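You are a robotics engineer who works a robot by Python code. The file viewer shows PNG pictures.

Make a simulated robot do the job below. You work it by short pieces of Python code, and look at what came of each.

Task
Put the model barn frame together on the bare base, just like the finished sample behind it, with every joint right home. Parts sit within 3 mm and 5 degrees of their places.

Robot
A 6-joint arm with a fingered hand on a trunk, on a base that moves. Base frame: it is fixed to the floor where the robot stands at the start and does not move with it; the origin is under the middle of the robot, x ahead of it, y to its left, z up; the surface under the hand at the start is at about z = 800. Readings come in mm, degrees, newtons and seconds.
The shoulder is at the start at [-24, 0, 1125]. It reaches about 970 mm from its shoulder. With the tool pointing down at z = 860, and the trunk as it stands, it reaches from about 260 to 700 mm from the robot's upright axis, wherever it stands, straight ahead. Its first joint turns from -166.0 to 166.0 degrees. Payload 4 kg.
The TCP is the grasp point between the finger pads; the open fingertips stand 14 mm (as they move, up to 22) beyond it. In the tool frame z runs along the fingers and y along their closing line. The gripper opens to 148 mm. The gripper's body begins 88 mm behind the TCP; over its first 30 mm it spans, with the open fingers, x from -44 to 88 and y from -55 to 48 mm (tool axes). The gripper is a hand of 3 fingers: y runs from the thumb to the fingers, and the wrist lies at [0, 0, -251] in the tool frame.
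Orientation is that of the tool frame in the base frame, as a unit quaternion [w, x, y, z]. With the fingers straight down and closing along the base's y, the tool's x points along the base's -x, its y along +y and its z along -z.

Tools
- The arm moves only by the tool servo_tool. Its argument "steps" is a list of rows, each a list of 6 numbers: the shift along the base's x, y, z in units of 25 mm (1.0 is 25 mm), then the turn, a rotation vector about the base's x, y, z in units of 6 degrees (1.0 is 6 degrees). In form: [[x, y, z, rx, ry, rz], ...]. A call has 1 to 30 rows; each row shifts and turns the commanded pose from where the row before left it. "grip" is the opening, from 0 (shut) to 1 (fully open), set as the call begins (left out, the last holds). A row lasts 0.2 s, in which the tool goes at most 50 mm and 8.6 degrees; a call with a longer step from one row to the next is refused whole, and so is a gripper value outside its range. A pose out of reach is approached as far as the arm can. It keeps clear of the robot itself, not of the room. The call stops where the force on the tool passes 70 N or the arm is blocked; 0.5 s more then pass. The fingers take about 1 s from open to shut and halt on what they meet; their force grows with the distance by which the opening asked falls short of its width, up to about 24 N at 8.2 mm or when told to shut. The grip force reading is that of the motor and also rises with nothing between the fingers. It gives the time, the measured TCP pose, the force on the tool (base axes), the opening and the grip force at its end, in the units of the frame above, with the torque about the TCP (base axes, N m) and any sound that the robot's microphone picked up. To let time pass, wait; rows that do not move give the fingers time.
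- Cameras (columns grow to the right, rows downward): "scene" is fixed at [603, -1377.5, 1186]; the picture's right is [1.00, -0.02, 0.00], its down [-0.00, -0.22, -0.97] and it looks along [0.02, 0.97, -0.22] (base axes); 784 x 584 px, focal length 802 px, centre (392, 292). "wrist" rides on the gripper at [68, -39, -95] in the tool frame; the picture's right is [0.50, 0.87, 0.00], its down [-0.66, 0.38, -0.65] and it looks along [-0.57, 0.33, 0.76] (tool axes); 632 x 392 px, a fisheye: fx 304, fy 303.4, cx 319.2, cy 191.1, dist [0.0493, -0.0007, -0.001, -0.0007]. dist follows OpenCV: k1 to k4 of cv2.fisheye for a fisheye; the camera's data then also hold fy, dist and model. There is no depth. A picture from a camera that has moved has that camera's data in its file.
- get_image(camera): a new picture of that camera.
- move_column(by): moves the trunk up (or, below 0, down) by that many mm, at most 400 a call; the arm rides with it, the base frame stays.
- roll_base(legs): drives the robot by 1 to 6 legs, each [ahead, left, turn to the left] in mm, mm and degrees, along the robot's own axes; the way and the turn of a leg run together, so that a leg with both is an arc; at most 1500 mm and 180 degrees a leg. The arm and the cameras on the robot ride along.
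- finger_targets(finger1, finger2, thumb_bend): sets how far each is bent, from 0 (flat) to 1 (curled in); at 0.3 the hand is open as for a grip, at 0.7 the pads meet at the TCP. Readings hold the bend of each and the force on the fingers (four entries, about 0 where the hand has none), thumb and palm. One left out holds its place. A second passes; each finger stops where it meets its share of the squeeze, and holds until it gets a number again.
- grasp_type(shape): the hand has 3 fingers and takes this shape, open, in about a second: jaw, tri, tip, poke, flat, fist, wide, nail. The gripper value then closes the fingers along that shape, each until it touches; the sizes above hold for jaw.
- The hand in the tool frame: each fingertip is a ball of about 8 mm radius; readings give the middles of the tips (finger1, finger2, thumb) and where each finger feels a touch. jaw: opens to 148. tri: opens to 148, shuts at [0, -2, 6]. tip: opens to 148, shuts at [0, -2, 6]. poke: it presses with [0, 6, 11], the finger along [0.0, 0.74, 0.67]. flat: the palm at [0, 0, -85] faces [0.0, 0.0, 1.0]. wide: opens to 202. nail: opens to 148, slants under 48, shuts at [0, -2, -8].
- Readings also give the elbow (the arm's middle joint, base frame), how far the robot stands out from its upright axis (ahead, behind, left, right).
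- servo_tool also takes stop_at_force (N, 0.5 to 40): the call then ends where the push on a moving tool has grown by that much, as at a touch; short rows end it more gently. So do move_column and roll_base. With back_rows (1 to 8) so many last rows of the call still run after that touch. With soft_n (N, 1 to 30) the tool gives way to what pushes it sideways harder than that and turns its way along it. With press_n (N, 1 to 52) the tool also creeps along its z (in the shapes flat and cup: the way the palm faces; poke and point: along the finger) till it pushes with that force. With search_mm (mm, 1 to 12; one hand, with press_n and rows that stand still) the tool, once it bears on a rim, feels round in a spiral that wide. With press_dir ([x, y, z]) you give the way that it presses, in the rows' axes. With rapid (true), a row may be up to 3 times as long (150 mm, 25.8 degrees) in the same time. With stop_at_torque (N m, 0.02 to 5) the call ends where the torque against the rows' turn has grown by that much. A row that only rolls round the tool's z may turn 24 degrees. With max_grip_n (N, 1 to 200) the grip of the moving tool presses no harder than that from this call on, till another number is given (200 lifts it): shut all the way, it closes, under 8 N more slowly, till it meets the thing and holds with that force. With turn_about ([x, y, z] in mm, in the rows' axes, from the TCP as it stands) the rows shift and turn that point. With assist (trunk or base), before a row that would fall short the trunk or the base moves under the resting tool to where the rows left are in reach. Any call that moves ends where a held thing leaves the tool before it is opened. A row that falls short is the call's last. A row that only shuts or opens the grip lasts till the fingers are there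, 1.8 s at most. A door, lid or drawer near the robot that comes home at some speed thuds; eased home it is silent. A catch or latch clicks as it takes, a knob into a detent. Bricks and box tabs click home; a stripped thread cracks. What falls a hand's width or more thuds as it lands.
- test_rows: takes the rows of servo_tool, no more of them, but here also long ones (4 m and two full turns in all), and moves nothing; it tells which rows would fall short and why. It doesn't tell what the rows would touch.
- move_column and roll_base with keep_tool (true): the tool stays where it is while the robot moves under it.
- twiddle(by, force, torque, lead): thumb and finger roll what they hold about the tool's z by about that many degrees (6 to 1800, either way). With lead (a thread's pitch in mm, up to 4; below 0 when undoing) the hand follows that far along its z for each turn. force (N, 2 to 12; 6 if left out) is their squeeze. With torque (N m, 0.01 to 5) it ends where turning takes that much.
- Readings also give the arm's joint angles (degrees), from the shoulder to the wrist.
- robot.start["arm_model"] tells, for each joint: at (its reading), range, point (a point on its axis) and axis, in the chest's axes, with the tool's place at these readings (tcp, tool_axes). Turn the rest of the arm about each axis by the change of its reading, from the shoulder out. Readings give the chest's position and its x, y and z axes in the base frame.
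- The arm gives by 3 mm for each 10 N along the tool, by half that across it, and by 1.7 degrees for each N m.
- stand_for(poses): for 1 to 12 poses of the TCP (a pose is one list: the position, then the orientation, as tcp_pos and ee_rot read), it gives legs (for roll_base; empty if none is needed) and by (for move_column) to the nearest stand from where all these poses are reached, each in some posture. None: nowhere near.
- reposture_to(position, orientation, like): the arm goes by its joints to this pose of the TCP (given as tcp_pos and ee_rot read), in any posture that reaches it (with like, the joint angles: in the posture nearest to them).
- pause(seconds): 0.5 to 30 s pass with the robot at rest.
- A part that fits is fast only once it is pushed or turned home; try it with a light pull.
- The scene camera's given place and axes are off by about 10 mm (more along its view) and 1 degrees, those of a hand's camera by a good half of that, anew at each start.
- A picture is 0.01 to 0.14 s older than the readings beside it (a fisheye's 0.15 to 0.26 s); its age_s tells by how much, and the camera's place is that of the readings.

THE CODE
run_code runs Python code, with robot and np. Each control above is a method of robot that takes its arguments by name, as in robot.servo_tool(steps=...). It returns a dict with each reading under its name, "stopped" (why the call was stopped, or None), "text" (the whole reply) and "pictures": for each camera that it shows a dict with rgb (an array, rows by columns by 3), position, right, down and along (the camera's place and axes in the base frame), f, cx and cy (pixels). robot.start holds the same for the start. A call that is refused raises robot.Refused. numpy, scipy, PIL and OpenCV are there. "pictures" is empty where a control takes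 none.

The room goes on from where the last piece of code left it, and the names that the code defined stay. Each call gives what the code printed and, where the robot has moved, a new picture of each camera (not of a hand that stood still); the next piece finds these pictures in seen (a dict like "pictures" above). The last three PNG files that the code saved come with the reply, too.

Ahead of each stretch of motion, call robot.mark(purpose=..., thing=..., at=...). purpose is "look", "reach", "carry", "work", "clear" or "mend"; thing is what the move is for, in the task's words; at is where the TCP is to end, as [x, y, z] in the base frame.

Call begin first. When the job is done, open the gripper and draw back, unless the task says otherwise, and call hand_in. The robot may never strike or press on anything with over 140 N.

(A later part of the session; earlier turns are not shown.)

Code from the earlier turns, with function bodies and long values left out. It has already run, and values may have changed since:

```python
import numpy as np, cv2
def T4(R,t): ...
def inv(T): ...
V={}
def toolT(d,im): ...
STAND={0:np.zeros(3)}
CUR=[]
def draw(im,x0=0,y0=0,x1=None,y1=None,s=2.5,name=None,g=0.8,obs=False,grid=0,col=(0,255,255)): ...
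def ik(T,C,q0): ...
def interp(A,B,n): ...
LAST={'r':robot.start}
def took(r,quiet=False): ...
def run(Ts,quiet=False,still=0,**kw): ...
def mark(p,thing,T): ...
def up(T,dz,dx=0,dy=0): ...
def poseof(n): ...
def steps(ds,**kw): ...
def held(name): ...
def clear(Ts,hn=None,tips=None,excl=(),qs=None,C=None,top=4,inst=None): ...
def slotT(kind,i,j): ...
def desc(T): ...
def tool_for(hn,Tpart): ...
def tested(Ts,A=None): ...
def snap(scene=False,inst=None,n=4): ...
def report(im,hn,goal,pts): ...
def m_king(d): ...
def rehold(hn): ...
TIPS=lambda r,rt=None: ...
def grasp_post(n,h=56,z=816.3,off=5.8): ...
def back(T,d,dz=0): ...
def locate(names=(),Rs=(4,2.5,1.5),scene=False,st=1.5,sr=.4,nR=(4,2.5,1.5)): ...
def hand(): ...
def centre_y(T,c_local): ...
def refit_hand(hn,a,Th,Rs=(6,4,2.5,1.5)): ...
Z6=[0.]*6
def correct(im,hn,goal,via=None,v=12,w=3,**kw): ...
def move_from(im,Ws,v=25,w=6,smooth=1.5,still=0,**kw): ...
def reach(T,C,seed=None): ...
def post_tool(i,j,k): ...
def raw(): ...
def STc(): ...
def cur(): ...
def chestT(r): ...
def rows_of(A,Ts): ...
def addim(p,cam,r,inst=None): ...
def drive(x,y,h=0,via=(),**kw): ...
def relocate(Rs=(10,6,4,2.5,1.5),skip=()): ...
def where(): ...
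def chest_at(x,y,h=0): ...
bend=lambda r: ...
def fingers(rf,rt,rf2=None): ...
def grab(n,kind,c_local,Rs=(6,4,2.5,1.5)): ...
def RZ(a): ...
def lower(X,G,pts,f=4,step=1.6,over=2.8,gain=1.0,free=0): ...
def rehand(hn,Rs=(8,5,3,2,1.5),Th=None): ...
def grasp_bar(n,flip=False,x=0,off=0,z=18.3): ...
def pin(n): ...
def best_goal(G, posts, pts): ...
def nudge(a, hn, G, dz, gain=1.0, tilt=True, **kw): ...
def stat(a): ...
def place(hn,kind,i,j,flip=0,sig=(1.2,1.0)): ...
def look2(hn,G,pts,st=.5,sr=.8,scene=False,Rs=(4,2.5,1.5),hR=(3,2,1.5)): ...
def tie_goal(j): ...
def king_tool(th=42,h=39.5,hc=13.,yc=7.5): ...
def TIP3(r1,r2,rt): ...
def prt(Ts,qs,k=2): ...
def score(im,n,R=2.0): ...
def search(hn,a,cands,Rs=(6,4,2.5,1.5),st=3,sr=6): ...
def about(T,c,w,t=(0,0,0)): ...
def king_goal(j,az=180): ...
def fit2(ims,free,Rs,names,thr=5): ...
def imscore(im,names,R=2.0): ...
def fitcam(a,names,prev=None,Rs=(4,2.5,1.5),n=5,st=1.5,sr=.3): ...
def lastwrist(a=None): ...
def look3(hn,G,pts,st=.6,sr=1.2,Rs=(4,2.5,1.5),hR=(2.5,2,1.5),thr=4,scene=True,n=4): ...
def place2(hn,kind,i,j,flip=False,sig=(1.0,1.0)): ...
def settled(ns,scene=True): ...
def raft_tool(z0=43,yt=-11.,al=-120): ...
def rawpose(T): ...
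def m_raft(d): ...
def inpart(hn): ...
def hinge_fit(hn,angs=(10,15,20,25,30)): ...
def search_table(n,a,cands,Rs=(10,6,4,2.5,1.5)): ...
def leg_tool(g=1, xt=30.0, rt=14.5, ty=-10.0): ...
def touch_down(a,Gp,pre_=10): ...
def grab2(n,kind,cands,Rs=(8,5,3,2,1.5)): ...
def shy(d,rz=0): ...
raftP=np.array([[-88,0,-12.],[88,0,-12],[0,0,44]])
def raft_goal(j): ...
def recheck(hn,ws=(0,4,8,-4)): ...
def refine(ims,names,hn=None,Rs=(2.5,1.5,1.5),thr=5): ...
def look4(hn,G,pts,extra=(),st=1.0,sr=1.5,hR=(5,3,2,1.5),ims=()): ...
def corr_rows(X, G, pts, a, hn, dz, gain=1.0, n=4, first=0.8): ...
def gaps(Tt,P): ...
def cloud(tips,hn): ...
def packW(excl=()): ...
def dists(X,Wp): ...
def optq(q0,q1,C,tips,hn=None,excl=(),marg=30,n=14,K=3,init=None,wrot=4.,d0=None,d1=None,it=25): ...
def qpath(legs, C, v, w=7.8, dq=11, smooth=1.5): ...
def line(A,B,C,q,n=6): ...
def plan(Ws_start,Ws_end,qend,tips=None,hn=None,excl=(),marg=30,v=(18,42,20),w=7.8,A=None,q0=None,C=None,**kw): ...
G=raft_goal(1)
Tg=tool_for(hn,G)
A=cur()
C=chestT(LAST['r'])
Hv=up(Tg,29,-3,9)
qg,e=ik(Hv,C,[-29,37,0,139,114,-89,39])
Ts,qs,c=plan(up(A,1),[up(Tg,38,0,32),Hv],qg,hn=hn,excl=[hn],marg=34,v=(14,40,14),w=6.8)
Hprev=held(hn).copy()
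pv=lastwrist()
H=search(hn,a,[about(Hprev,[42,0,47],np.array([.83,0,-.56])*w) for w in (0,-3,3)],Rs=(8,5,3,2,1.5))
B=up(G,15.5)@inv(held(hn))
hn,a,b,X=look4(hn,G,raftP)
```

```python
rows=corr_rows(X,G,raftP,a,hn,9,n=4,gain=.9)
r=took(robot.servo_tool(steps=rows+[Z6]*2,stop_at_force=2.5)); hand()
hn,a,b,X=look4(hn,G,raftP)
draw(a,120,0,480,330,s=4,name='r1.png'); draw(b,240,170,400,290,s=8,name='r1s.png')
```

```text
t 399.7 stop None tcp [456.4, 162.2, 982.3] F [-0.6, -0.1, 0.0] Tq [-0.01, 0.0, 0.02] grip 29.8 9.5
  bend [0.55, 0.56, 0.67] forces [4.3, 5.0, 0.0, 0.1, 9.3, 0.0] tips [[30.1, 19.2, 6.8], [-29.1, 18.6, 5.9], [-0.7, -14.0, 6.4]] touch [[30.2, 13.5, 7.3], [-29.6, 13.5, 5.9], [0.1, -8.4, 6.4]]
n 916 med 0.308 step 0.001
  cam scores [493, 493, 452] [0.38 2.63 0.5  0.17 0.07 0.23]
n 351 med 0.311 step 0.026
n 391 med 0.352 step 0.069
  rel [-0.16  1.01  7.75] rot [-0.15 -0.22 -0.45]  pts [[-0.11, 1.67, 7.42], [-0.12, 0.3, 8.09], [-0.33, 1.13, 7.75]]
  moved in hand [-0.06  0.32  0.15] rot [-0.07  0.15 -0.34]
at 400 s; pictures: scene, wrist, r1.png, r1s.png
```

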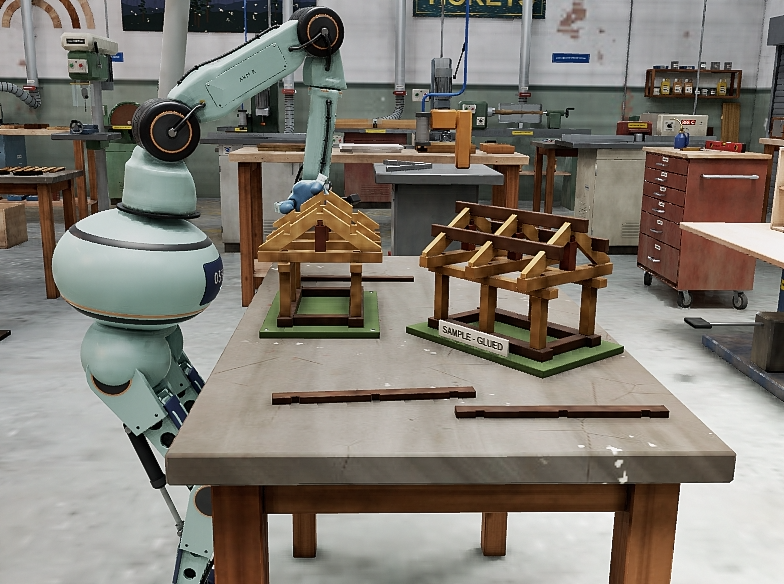

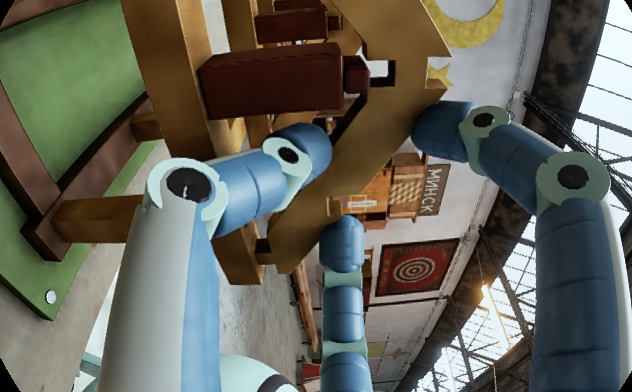

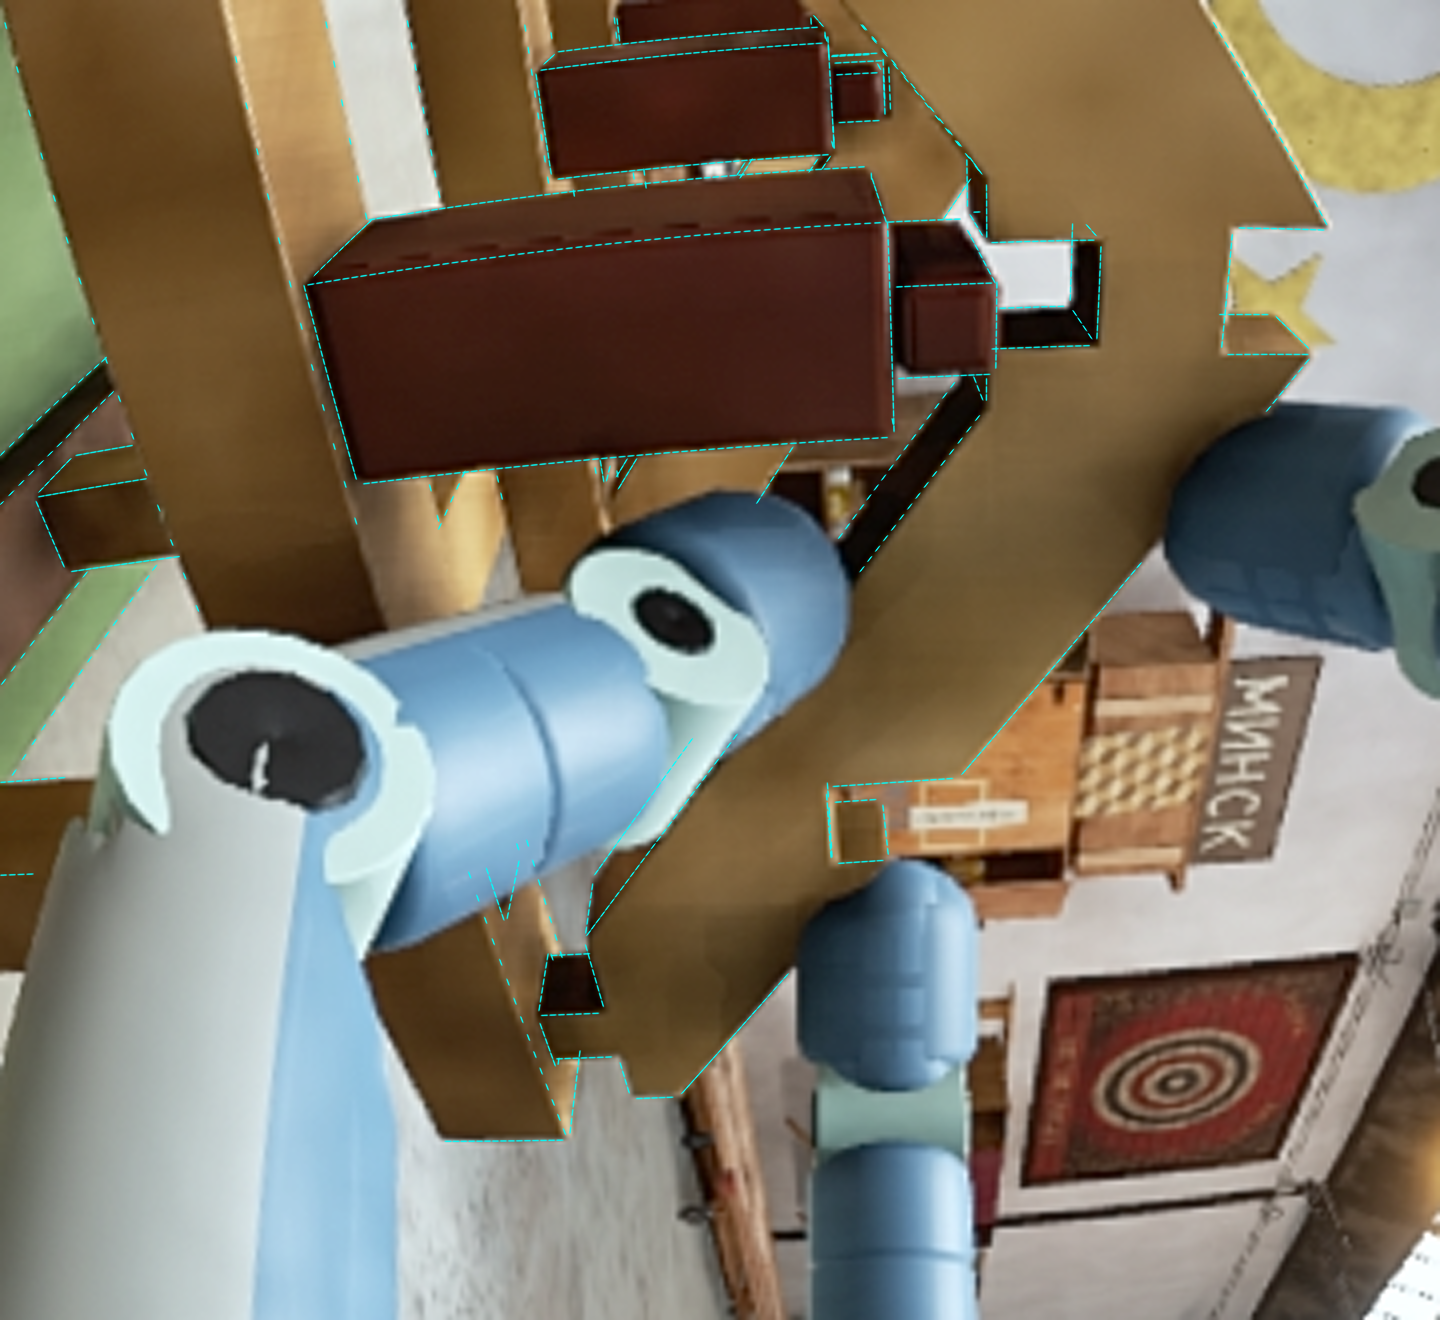

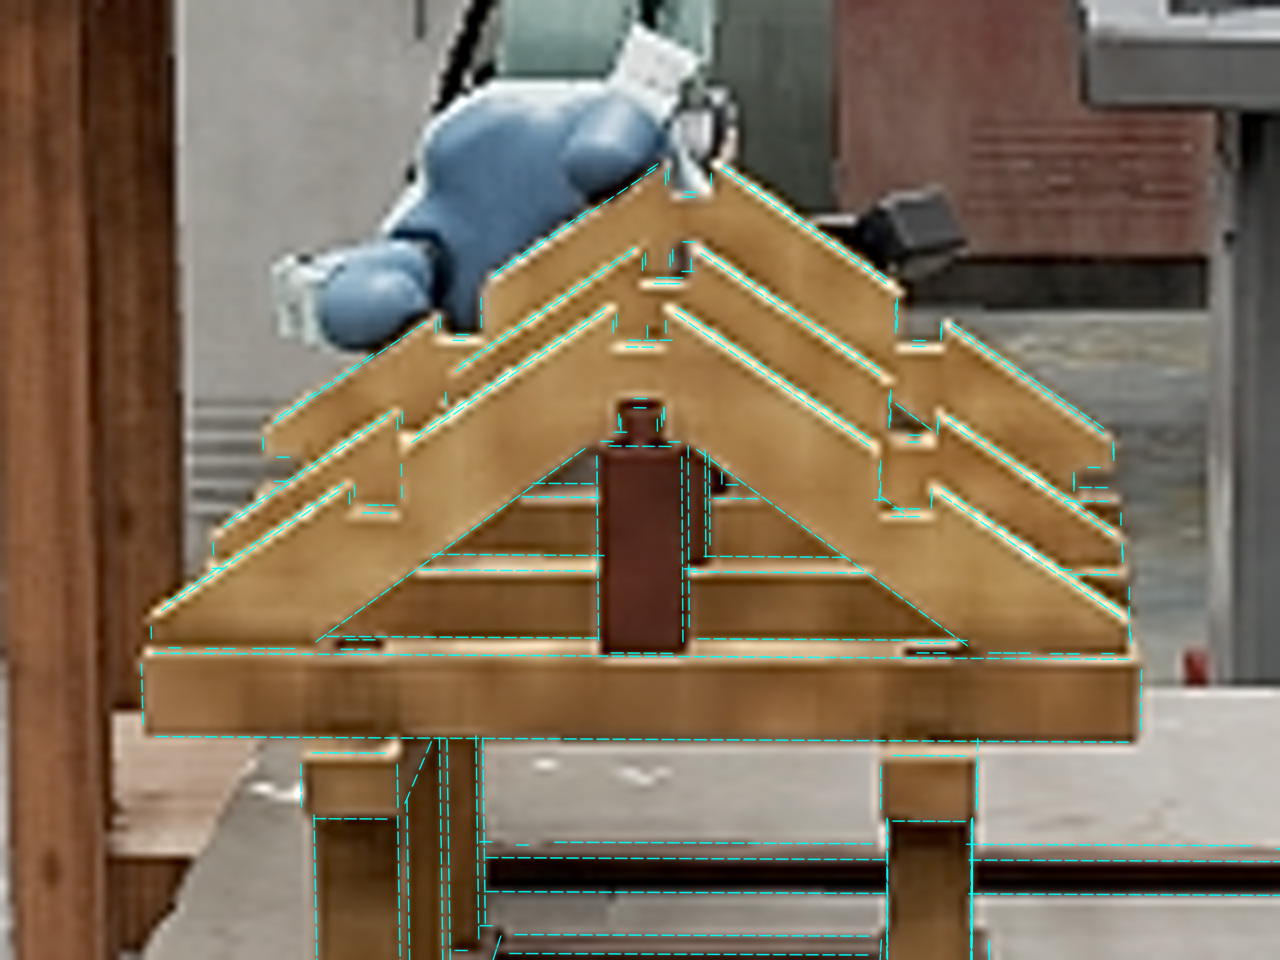

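```python
rows=corr_rows(X,G,raftP,a,hn,1.7,n=4,gain=.55,first=1.0)
r=took(robot.servo_tool(steps=rows+[Z6]*2,stop_at_force=2.5)); hand()
hn,a,b,X=look4(hn,G,raftP)
draw(a,120,0,480,330,s=4,name='r1.png')
for rf,rt in((39,18),(41,19),(42,20)):
    clear([toolT(V,a)],tips=TIPS(rf,rt),excl=[hn],top=3)
```

```text
t 401.3 stop None tcp [456.7, 161.2, 976.7] F [-0.3, 0.0, -0.9] Tq [0.01, 0.03, -0.03] grip 29.8 8.9
  bend [0.55, 0.56, 0.67] forces [4.6, 4.8, 0.0, 0.0, 9.2, 0.0] tips [[30.1, 19.2, 6.8], [-29.1, 18.6, 5.9], [-0.7, -14.0, 6.4]] touch [[30.1, 13.2, 7.3], [-28.8, 12.8, 5.8], [0.2, -9.6, 6.0]]
n 940 med 0.324 step 0.001
  cam scores [496, 495, 474] [-0.76  2.12 -1.29  0.09  0.19  0.28]
n 290 med 0.32 step 0.044
n 317 med 0.332 step 0.022
  rel [-0.08  0.72  1.  ] rot [-0.19  0.25 -0.35]  pts [[-0.13, 1.22, 1.39], [-0.14, 0.13, 0.62], [0.11, 0.86, 1.0]]
  moved in hand [-0.15 -0.    0.25] rot [-0.09  0.31  0.01]
  clear: Btie01-th1 0.6 @0, Bking01-th1 1.5 @0, Bpost-11-th2 30.7 @0
  clear: Btie01-th1 -0.0 @0, Bking01-th1 1.1 @0, Bpost-11-th2 30.7 @0
  clear: Btie01-th1 -0.6 @0, Bking01-th1 0.7 @0, Bpost-11-th2 30.7 @0
at 401 s; pictures: scene, wrist, r1.png
```

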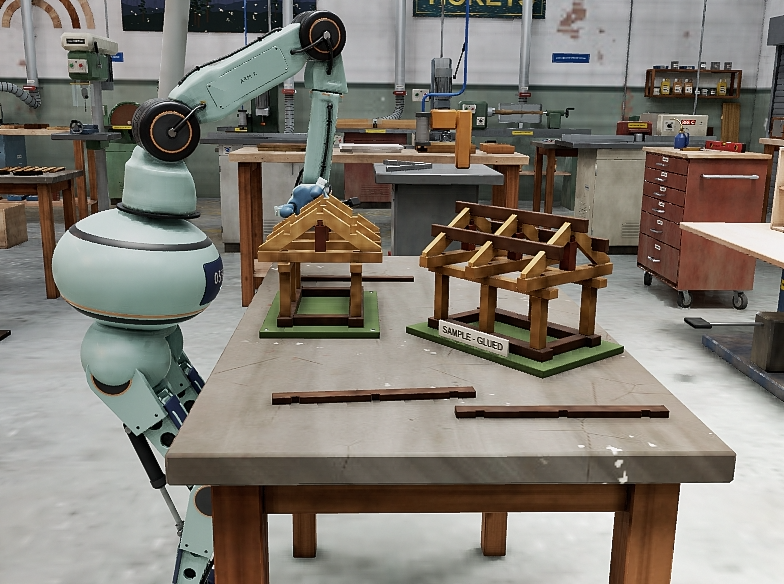

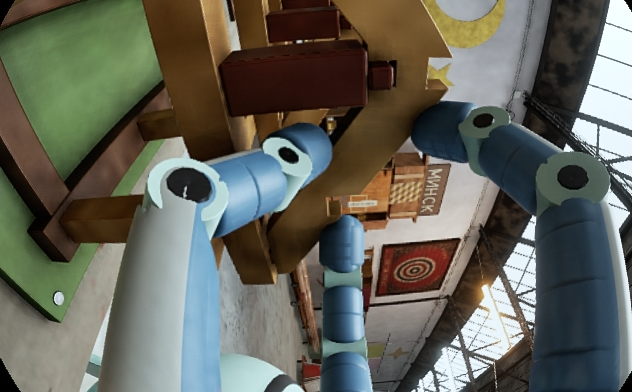

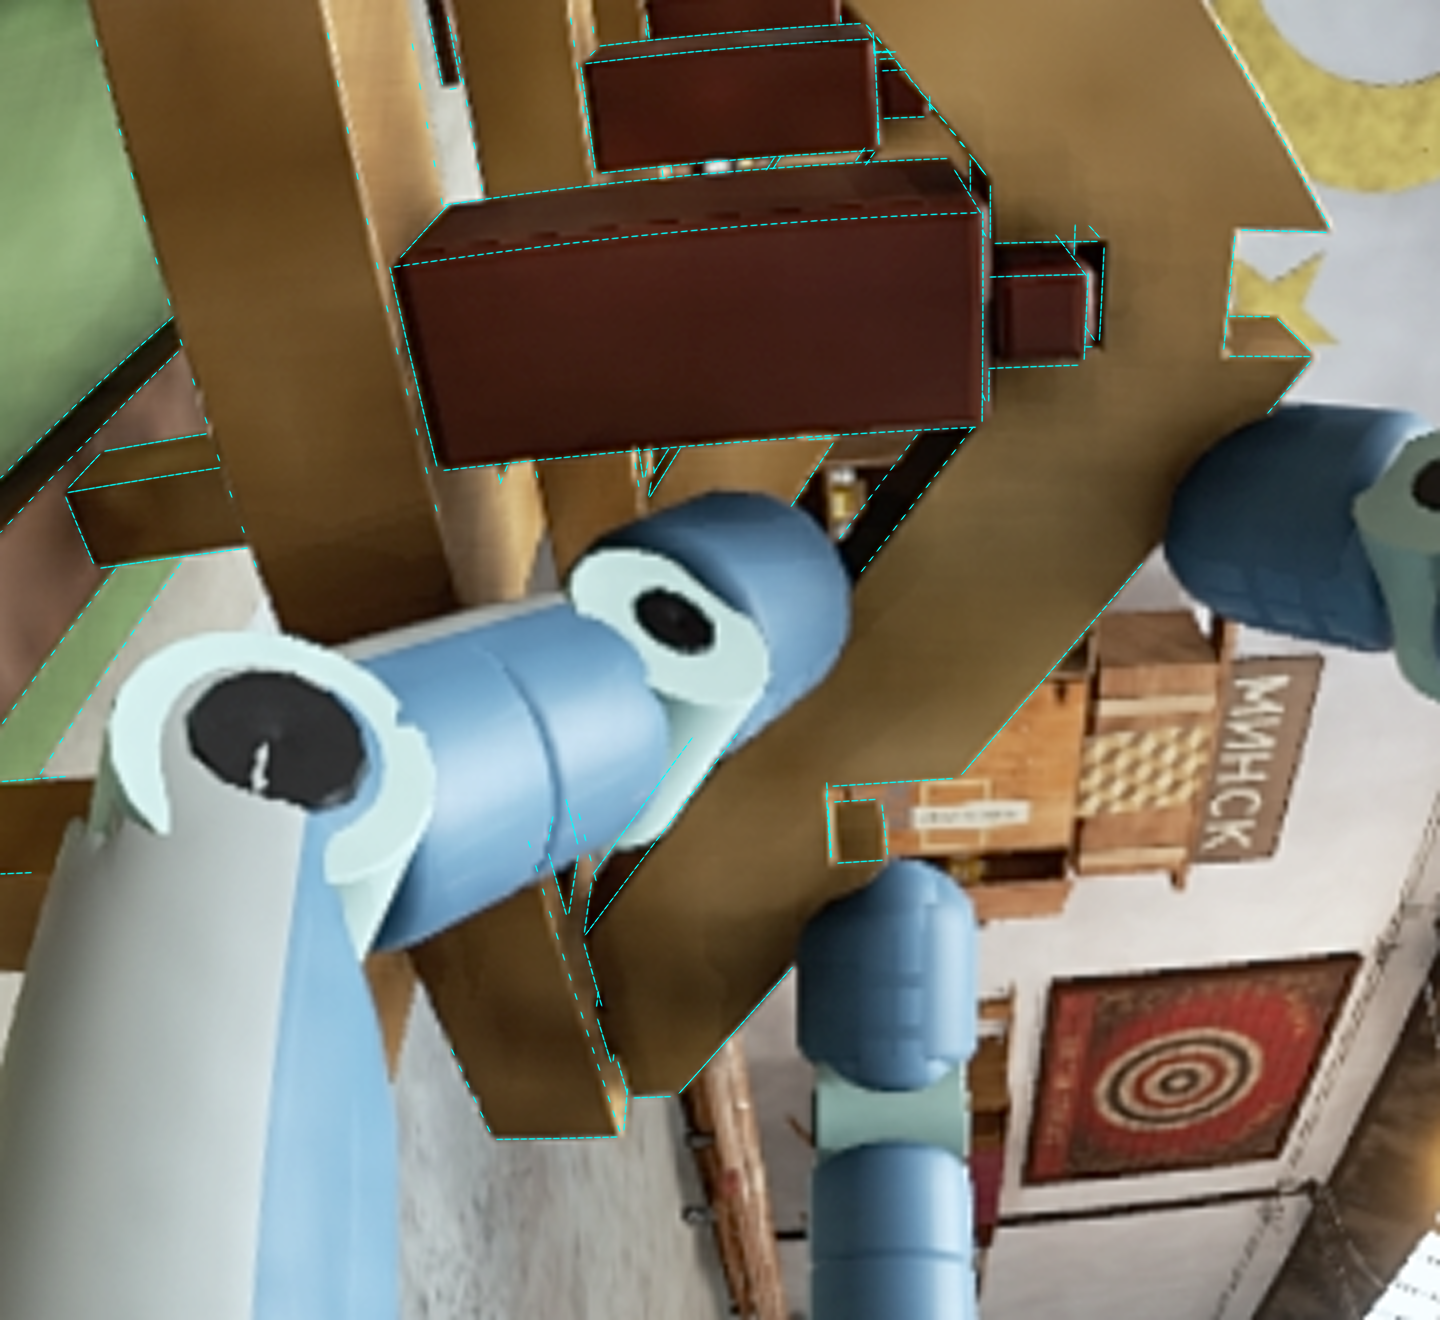

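```python
mark('clear','rafter pair',cur())
fingers(42,18.3)
n=place2(hn,'raft',0,1,flip=True); print(n)
pv=lastwrist(); a,b=snap(True); fitcam(a,[m for m in CUR if m!=n],pv,n=3)
refine([a,b],[n,'Bking01'])
draw(a,120,0,480,330,s=4,name='r1.png'); draw(b,240,170,400,290,s=8,name='r1s.png')
gaps(toolT(V,a),poseof(n)); clear([toolT(V,a)],top=4)
print(poseof('U3').round(2), poseof('U1').round(2), poseof('U2').round(2)); print(slotT('purlin',0,0).round(2)); print({k:round(V[k],2) for k in V if k.startswith(('u_','pu','p_'))})
```

```text
t 402.4 stop None tcp [456.8, 161.2, 976.8] F [-0.4, 0.3, -0.3] Tq [0.02, 0.01, 0.01] grip 41.0 0.1
  bend [0.51, 0.51, 0.63] forces [0.0, 0.1, 0.1, 0.1, 0.1, 0.0] tips [[38.0, 22.1, 6.7], [-37.7, 21.3, 6.7], [-0.3, -19.8, 5.6]] touch None
Braft01
n 881 med 0.307 step 0.003
  cam scores [464, 463, 462] [-0.44  2.16 -1.24  0.12  0.05  0.3 ]
n 4121 med 0.177 step 0.027
n 4115 med 0.178 step 0.053
   Braft01 [ 0.79 -0.36  0.23 -0.08 -0.2  -0.44] [0.09, 0.3, 0.08, 0.31, 0.07, 0.17]
   Bking01 [ 0.55  0.51  0.04  0.    0.01 -1.05] [0.09, 0.13, 0.04, 0.04, 0.04, 0.33]
  tips [[16.4, -4.8, 75.7], [78.9, -3.1, 33.1], [25.0, -5.2, 19.6]] gaps 1.2 1.0 2.6
  clear: Braft01-f22 -0.5 @0, Btie01-th1 -0.4 @0, Bking01-th1 0.3 @0, Bpost-11-th2 31.1 @0
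[[ -1.     0.     0.03 535.48]
 [ -0.03  -0.    -1.   357.42]
 [  0.    -1.     0.   804.09]
 [  0.     0.     0.     1.  ]] [[   0.99   -0.     -0.12  596.46]
 [   0.12    0.      0.99 -389.19]
 [   0.     -1.      0.    804.09]
 [   0.      0.      0.      1.  ]] [[   1.     -0.     -0.03  832.91]
 [   0.03    0.      1.   -440.95]
 [   0.     -1.      0.    804.09]
 [   0.      0.      0.      1.  ]]
[[ -0.03  -1.     0.   494.91]
 [  1.    -0.03   0.    47.  ]
 [  0.     0.     1.   999.44]
 [  0.     0.     0.     1.  ]]
{'u_l': np.float64(270.08), 'u_nw': np.float64(10.25), 'u_nd': 4.0, 'u_h': 20.0, 'u_t': 10.0}
at 402 s; pictures: scene, wrist, r1.png, r1s.png
```

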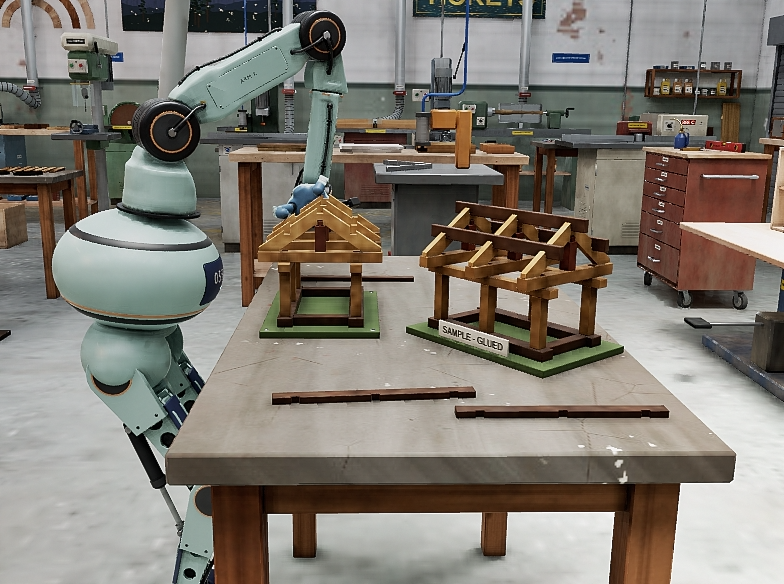

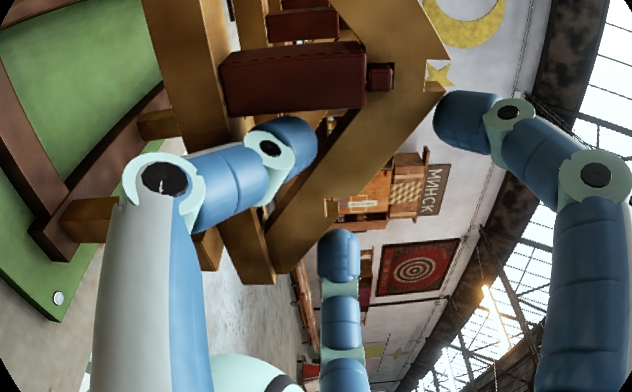

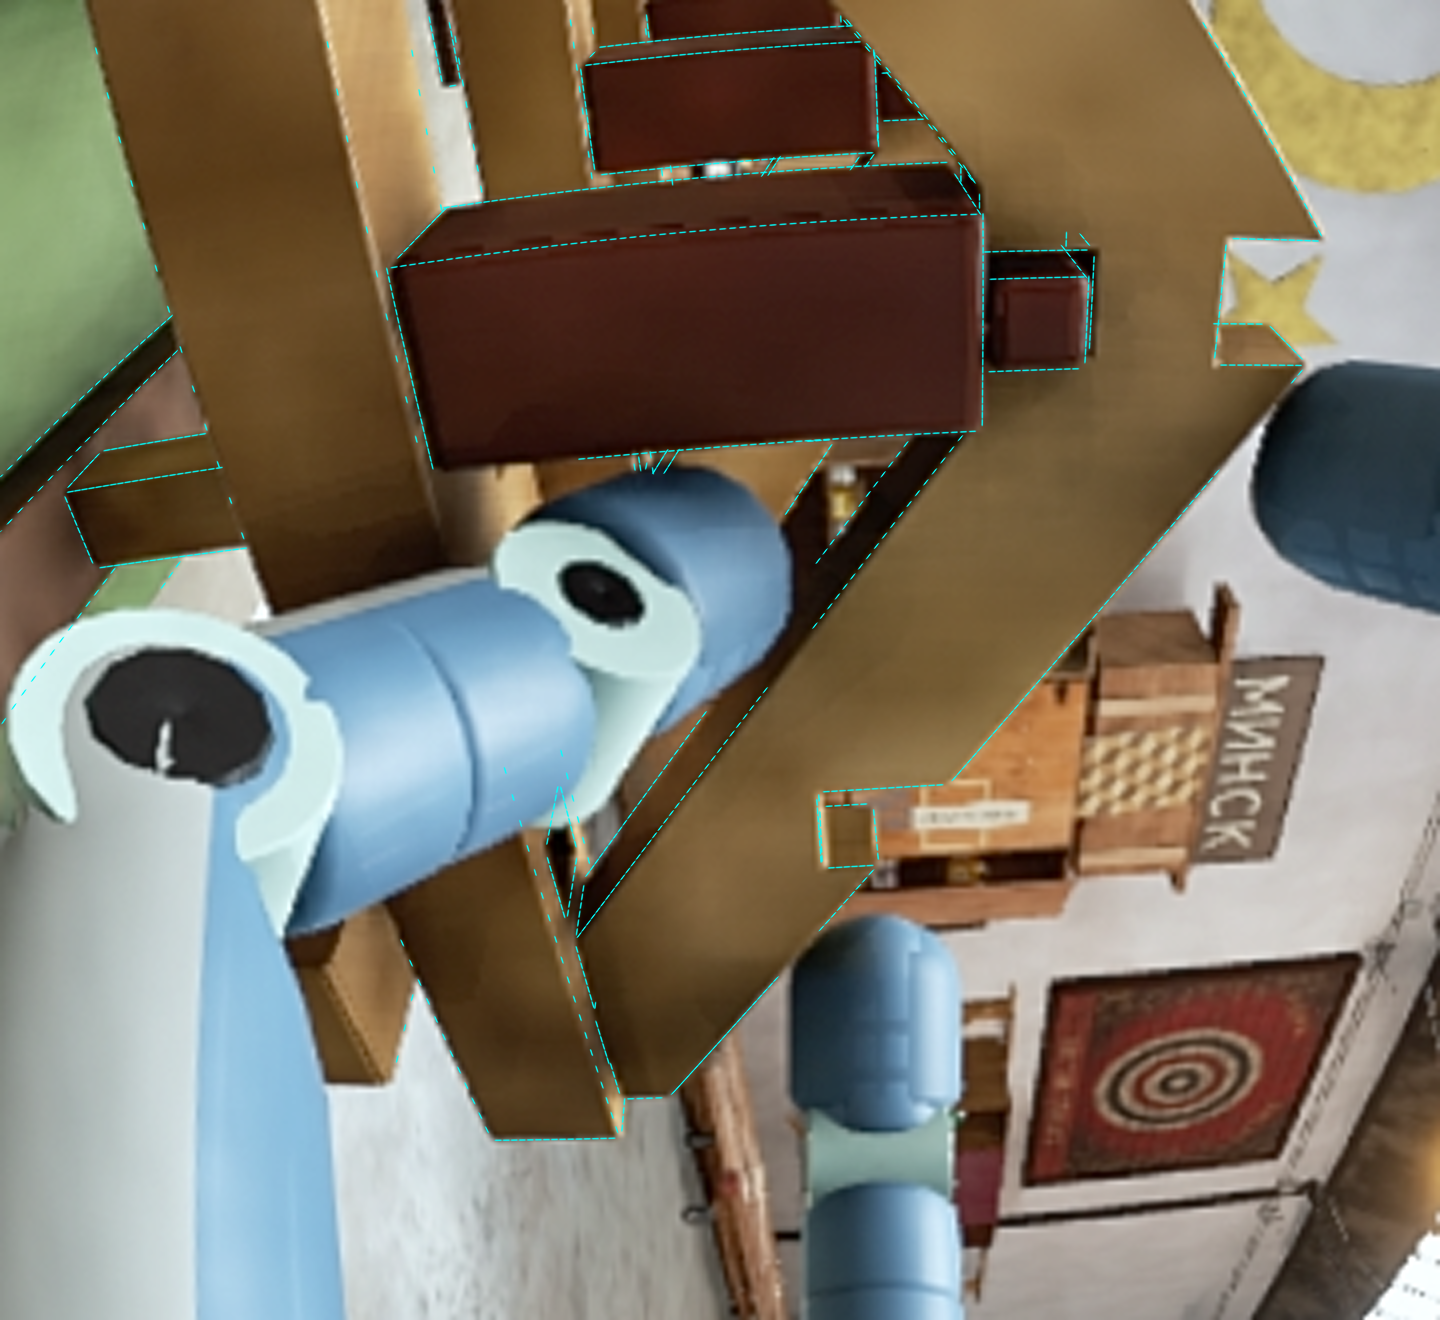

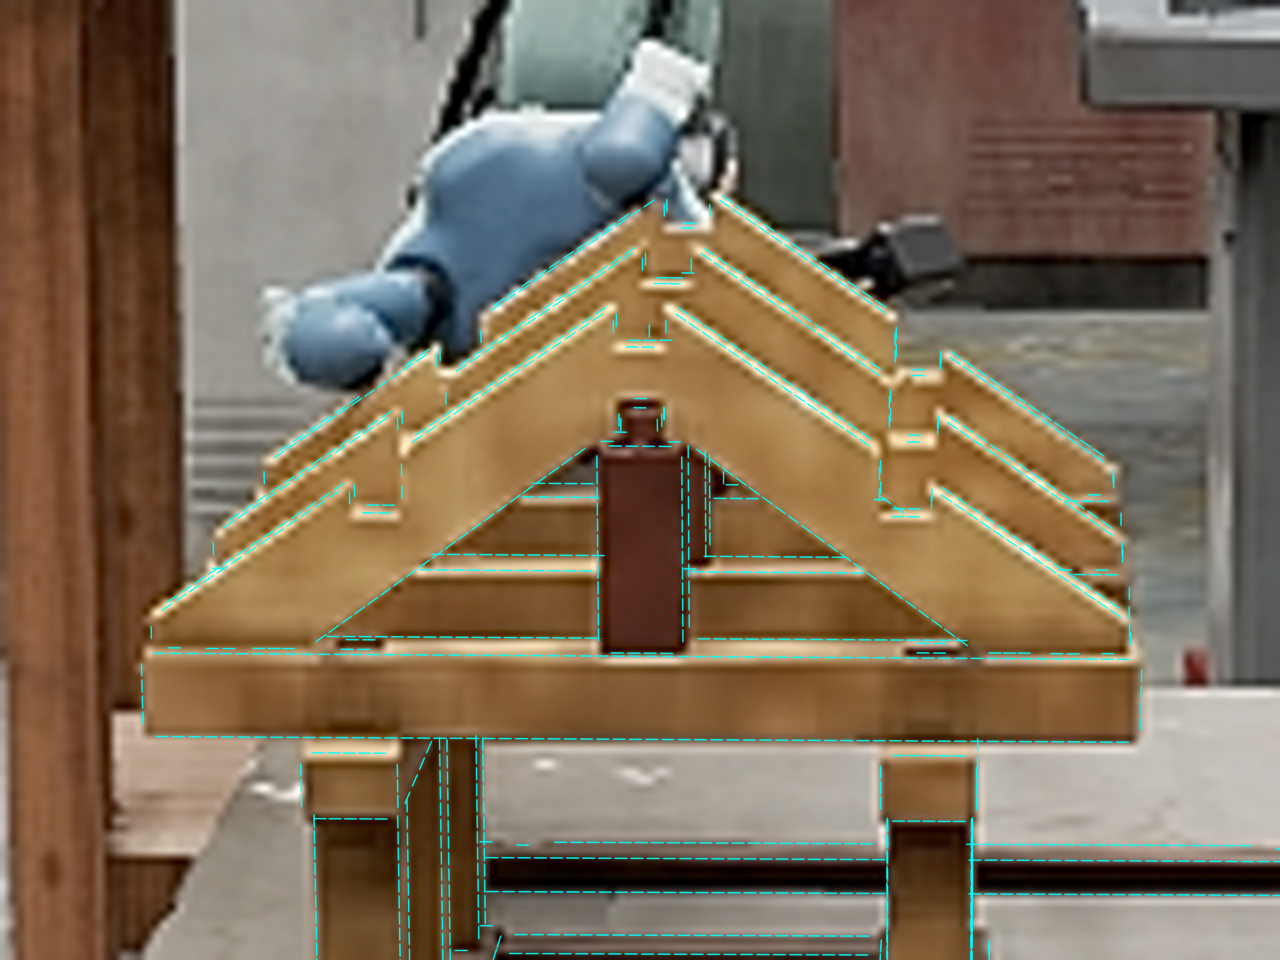

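```python
pin(n)
def flat_tool(zc=10-1.3,ty=-10.3,x=0): return T4(np.array([[1,0,0],[0,0,-1],[0,1,0]]).T,[x,ty,zc])
Fk=flat_tool(); Fh=flat_tool(10+2.3)   # as set down / as held
def purl_goal(i): return slotT('purlin',i,0)@RZ(180)
C=chestT(LAST['r'])
for U in ('U3','U1','U2'): print(U,desc(poseof(U)@Fk))
for bx,by in ((188,266),(120,300),(225,-235),(200,-235),(170,-235),(140,-200)):
    Cb=T4(np.eye(3),[bx-187.9,by-265.8,0])@C; print('stand',bx,by)
    for i in (0,-1):
        Tg=purl_goal(i)@Fh; print('  slot',i,reach(Tg,Cb),'hover',reach(up(Tg,25),Cb)[:1],'back',reach(up(Tg,5,-45),Cb)[:1])
    if by<0:
        for U in ('U1','U2'): print('  ',U,reach(poseof(U)@Fk,Cb))
for i in (0,-1):
    Tg=purl_goal(i)@Fh; print(desc(Tg)); clear([Tg],tips=TIPS(35,13.5),top=6); clear([Tg],tips=TIPS(44,22),top=6)
```

```text
U3 [535.74 348.72 814.39] rot [ -2.7  179.98  -0.  ]
U1 [ 595.39 -380.56  814.39] rot [-179.66  -11.06    0.  ]
U2 [ 832.65 -432.26  814.39] rot [-179.98   -2.71    0.  ]
stand 188 266
  slot 0 [] hover [] back []
  slot -1 [] hover [] back []
stand 120 300
  slot 0 [[60, 42, 0, 140, 118, 99, -2]] hover [[61, 37, 0, 142, 118, 97, 1]] back [[68, 42, 0, 144, 110, 99, -5]]
  slot -1 [[69, 50, 0, 141, 108, 101, -11], [69, 50, 0, 141, -72, -101, 169]] hover [[70, 45, 0, 143, 108, 100, -8]] back [[78, 50, 0, 143, 98, 100, -14]]
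stand 225 -235
  slot 0 [[-80, 44, 0, 144, -100, 99, 8], [-80, 44, 0, 144, 80, -99, -172]] hover [[-81, 39, 0, 145, -100, 98, 4]] back [[-89, 44, 0, 144, -91, 98, 9]]
  slot -1 [[-90, 53, 0, 142, -89, 98, 14], [-90, 53, 0, 142, 91, -98, -166]] hover [[-91, 48, 0, 144, -89, 98, 11]] back [[-100, 53, 0, 141, -80, 95, 14]]
   U1 [[20, 34, 0, 120, 8, 19, 55]]
   U2 [[18, 59, 0, 59, 3, 54, 69]]
stand 200 -235
  slot 0 [[-75, 44, 0, 143, -106, 99, 6]] hover [[-76, 38, 0, 145, -105, 98, 3]] back [[-84, 44, 0, 144, -96, 99, 8]]
  slot -1 [[-85, 52, 0, 142, -94, 99, 14], [-85, 52, 0, 142, 86, -99, -166]] hover [[-86, 47, 0, 144, -94, 99, 11]] back [[-95, 52, 0, 142, -85, 97, 14]]
   U1 [[19, 35, 0, 116, 7, 22, 58]]
   U2 [[17, 64, 0, 48, 3, 60, 70]]
stand 170 -235
  slot 0 [[-69, 43, 0, 142, -112, 99, 4]] hover [[-70, 38, 0, 143, -111, 98, 1]] back [[-78, 43, 0, 144, -102, 99, 7]]
  slot -1 [[-79, 51, 0, 142, -101, 100, 12], [-79, 51, 0, 142, 79, -100, -168]] hover [[-80, 46, 0, 143, -100, 99, 9]] back [[-88, 52, 0, 142, -91, 98, 14]]
   U1 [[18, 38, 0, 110, 6, 25, 60]]
   U2 [[16, 74, 0, 29, 2, 71, 72]]
stand 140 -200
  slot 0 [[-61, 42, 0, 145, -120, 101, 6]] hover [[-61, 37, 0, 147, -120, 99, 3]] back []
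  slot -1 [[-71, 51, 0, 146, -108, 103, 16], [-71, 51, 0, 146, 72, -103, -164]] hover [] back []
   U1 [[21, 41, 0, 101, 5, 30, 58]]
   U2 []
[ 484.61   46.69 1011.74] rot [-70.1   67.99 -67.99]
  clear: Braft00-th2 1.4 @0, Bking00-f22 11.6 @0, Braft01-f20 39.1 @0, Braft0-1-f10 39.1 @0, Btie00-palm 39.5 @0, Bking0-1-f11 43.3 @0
  clear: Braft00-th2 6.6 @0, Bking00-f22 19.2 @0, Braft0-1-f10 35.7 @0, Braft01-f20 35.7 @0, Bking0-1-f11 36.9 @0, Bking01-f21 38.2 @0
[429.75  45.02 976.71] rot [-70.1   67.99 -67.99]
  clear: Braft00-th2 3.3 @0, Btie00-f22 18.4 @0, Bplate-10-f11 20.7 @0, Bpost-10-f22 27.2 @0, Btie0-1-f10 34.1 @0, Btie01-f20 35.2 @0
  clear: Braft00-th2 10.3 @0, Bplate-10-f11 17.0 @0, Btie00-f22 22.0 @0, Bpost-10-f22 30.2 @0, Btie0-1-f10 30.5 @0, Btie01-f20 31.7 @0
at 402 s; pictures: none, as the robot has not moved
```

```python
print({k:v for k,v in robot.start.items() if k not in('pictures','arm_model','text')})
print(LAST['r']['text'][:1500])
Tg=purl_goal(0)@Fh; A=cur()
print(robot.test_rows(steps=rows_of(A,[up(A,0,0,40),up(Tg,60)]))['text'])
print(STAND)
```

```text
{'stopped': None, 'time_s': 0.0, 'tcp_pos': [435.4, -145.8, 1039.2], 'ee_rot': [0.0, 0.0, 1.0, 0.0], 'force': [0.0, -0.5, -0.5], 'wrist_torque': [-0.02, 0.02, -0.03], 'grip_width': 147.7, 'finger_force': 0.1, 'shape': 'jaw', 'bend': [0.3, 0.3, 0.3], 'finger forces': [0.1, 0.0, 0.0, 0.0, 0.0, 0.0], 'fingertips': [[70.7, 40.7, 6.5], [-70.7, 40.7, 5.9], [0.2, -82.1, 6.3]], 'joint angles': [18.5, 15.1, 0.0, 102.9, 2.9, 54.9, -110.0], 'elbow': [150.6, -40.7, 1456.9], 'trunk travel left (down, up)': [-275.0, 42.0], 'robot x, y, heading': [1.2, 0.9, 0.1], 'stands out': [518.0, 278.0, 350.0, 260.0], 'chest position': [-55.0, 0.7, 1130.0], 'chest axes': [[0.9912, 0.0, -0.1322], [0.0, 1.0, 0.0], [0.1322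, 0.0, 0.9912]]}
time_s: 402.4
tcp_pos: [456.8, 161.2, 976.8]
ee_rot: [0.677, 0.677, -0.188, 0.221]
force: [-0.4, 0.3, -0.3]
mean force: [-0.09, -0.1, 0.13]
wrist_torque: [0.02, 0.01, 0.01]
grip_width: 41.0
finger_force: 0.1
shape: fingers
bend: [0.51, 0.51, 0.63]
finger forces: [0.0, 0.1, 0.1, 0.1, 0.1, 0.0]
fingertips: [[38.0, 22.1, 6.7], [-37.7, 21.3, 6.7], [-0.3, -19.8, 5.6]]
joint angles: [-25.4, 46.1, 0.0, 133.8, 113.3, -91.1, 41.3]
elbow: [459.1, 396.7, 1317.4]
trunk travel left (down, up): [-275.0, 42.0]
robot x, y, heading: [184.3, 265.7, 0.2]
stands out: [374.0, 278.0, 350.0, 260.0]
chest position: [133.2, 267.3, 1129.2]
chest axes: [[0.9912, 0.0051, -0.1322], [-0.0052, 1.0, 0.0], [0.1322, 0.0007, 0.9912]]
stops so far: 1
would fall short: row 2 (row 2: joint 3 at its end (1 is at the shoulder); short by 146.0 mm and 123.0 degrees; the last pose is in reach with the trunk moved by -200.0 mm; with assist the robot looks for a place from which the rows are in reach)
fingertips at the last pose, as now bent (base frame): [[490.0, 11.0, 1052.0], [488.0, 87.0, 1052.0], [489.0, 48.0, 1094.0]]
{0: array([0., 0., 0.]), 1: array([198.3, 145.9,   0. ]), 2: array([ 226.1, -244.9,    0. ]), 3: array([242.9, 265.3,   0. ]), 4: array([212.2, 266.2,   0. ]), 5: array([184.3, 265.7,   0. ])}
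at 402 s; pictures: scene, wrist
```

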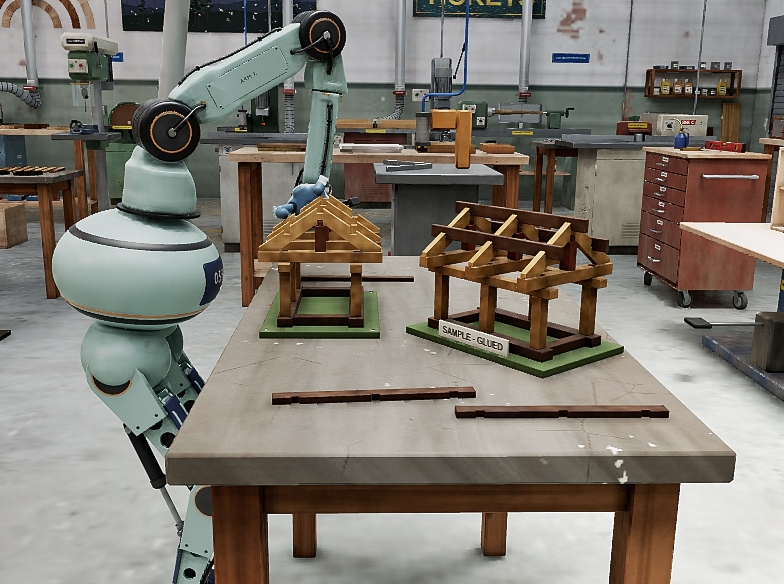

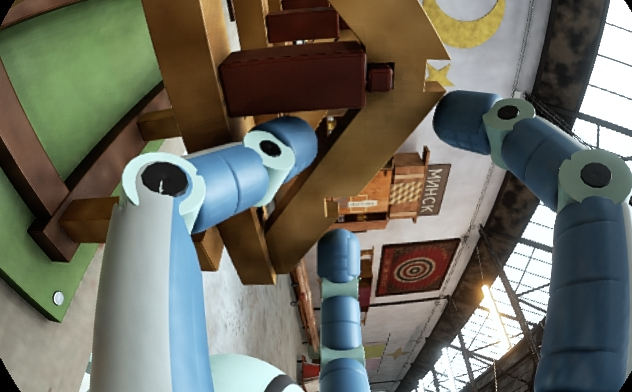

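```python
Gp=poseof('U3')@Fk; A=cur(); print(reach(Gp,C))
W1=up(A,2.0,-2.2,28)
qe=[q for q in reach(up(Gp,30),C) if abs(q[4])<60][0]
Ts,qs,c=plan(W1,[up(Gp,56),up(Gp,30)],qe,tips=TIPS(42,24),marg=34,v=(11,46,24),w=7.9); ok=tested(Ts); prt(Ts,qs,3)
clear([toolT(V,a)@inv(A)@T for T in Ts[:4]],top=4)
```

```text
[[-12, 31, 0, 128, -7, 14, -73]]
  cost 31472 ends 16.1 47.2
  rows 32 min [-38.  21.   0. 129.  -5. -92. -75.] max [-10.  46.   0. 144. 117.  19.  41.] end [-12.  26.   0. 129.  -5.  18. -74.]
  clear: Bking01-th2 12.3 @0, Braft01-f22 13.5 @0, Btie01-th2 14.1 @0, U3-f22 22.3 @29, table-th2 29.8 @29, Bplate-10-th2 34.2 @0
  test: every row is in reach
[[ 457  164  975    4 -100    1  -26   46    0  134  114  -91   41]
 [ 462  192  973   10 -100    0  -31   46    0  133  116  -91   37]
 [ 493  218  957   33  -94   -8  -35   46    0  136  106  -88   21]
 [ 521  247  938   52  -83  -20  -38   44    0  139   95  -82    5]
 [ 549  275  917   63  -69  -36  -37   40    0  141   82  -74  -12]
 [ 573  295  897   66  -51  -55  -31   34    0  143   68  -62  -30]
 [ 587  309  883   63  -30  -72  -23   28    0  144   51  -46  -46]
 [ 583  321  876   53  -10  -84  -15   23    0  143   34  -28  -58]
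 [ 566  334  870   36    3  -93  -10   21    0  140   19  -10  -67]
 [ 546  347  868   15    6  -99  -10   21    0  134    5    8  -72]
 [ 536  349  853    0    0 -100  -12   25    0  129   -5   19  -75]]
  clear: Braft01-f22 0.1 @0, Btie01-th1 2.7 @0, Bking01-th2 2.7 @0, Bpost-11-th2 31.5 @0
at 402 s; pictures: scene, wrist
```

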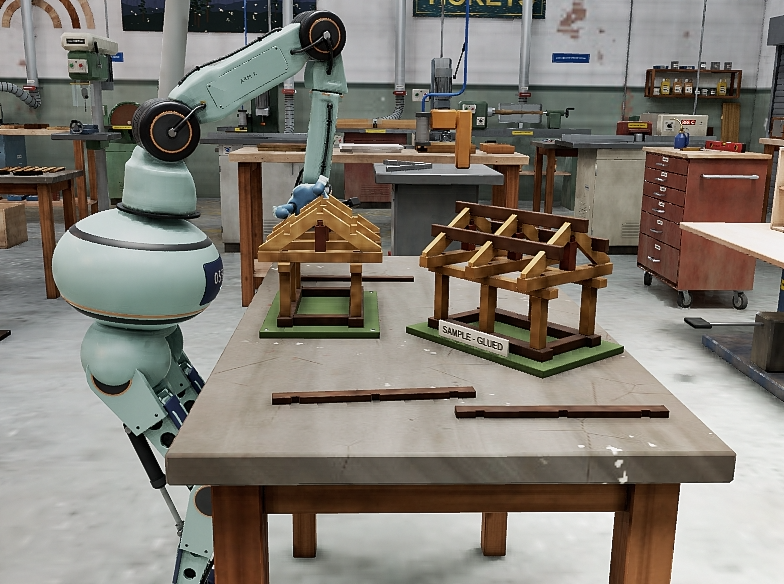

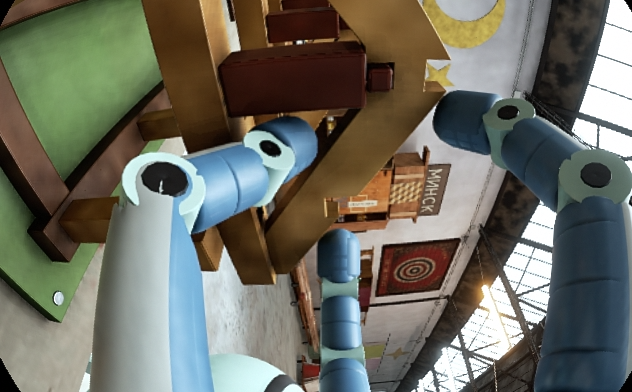

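```python
r=run(Ts[:4]); hand()
mark('reach','purlin',Gp)
r=took(robot.servo_tool(steps=rows_of(Ts[3],Ts[4:])))
fingers(39,21)
old={k:V[k] for k in ('U3.x','U3.y','U3.a')}
a=locate(['U3'],Rs=(5,3,2,1.5),nR=(5,3,2,1.5)); print({k:round(V[k]-old[k],2) for k in old},desc(toolT(V,a)))
draw(a,name='u3.png')
```

```text
t 403.6 stop None tcp [461.4, 194.6, 976.6] F [-0.3, 0.2, 0.5] Tq [-0.01, 0.04, -0.02] grip 40.3 0.1
  bend [0.51, 0.51, 0.63] forces [0.0, 0.0, 0.0, 0.0, 0.0, 0.0] tips [[37.3, 21.7, 5.9], [-37.7, 21.3, 6.7], [0.2, -19.6, 6.2]] touch None
t 409.7 stop None tcp [534.6, 349.8, 847.0] F [-0.1, 0.5, 0.2] Tq [-0.02, 0.0, 0.01] grip 40.5 0.1
t 410.5 stop None tcp [534.7, 349.9, 847.1] F [0.3, 0.5, 0.5] Tq [0.03, 0.0, 0.04] grip 38.7 0.1
  bend [0.53, 0.53, 0.63] forces [0.1, 0.1, 0.0, 0.0, 0.0, 0.0] tips [[35.2, 19.7, 5.9], [-34.6, 19.9, 5.6], [0.3, -20.9, 6.3]] touch None
n 7 med 0.02 step 0.0
im238.0=0.70(1.22)  im238.1=-0.69(1.23)  im238.2=0.00(1.50)  im238.3=0.03(0.39)  im238.4=0.03(0.39)  im238.5=0.18(0.33)
n 207 med 0.197 step 0.003
U3.x=535.84(0.10)  U3.y=345.89(0.04)  U3.a=181.75(0.03)
{'U3.x': np.float64(0.05), 'U3.y': np.float64(-1.53), 'U3.a': np.float64(0.04)} [534.65 348.88 844.58] rot [   1.97 -179.57   -0.01]
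at 411 s; pictures: scene, wrist, u3.png
```

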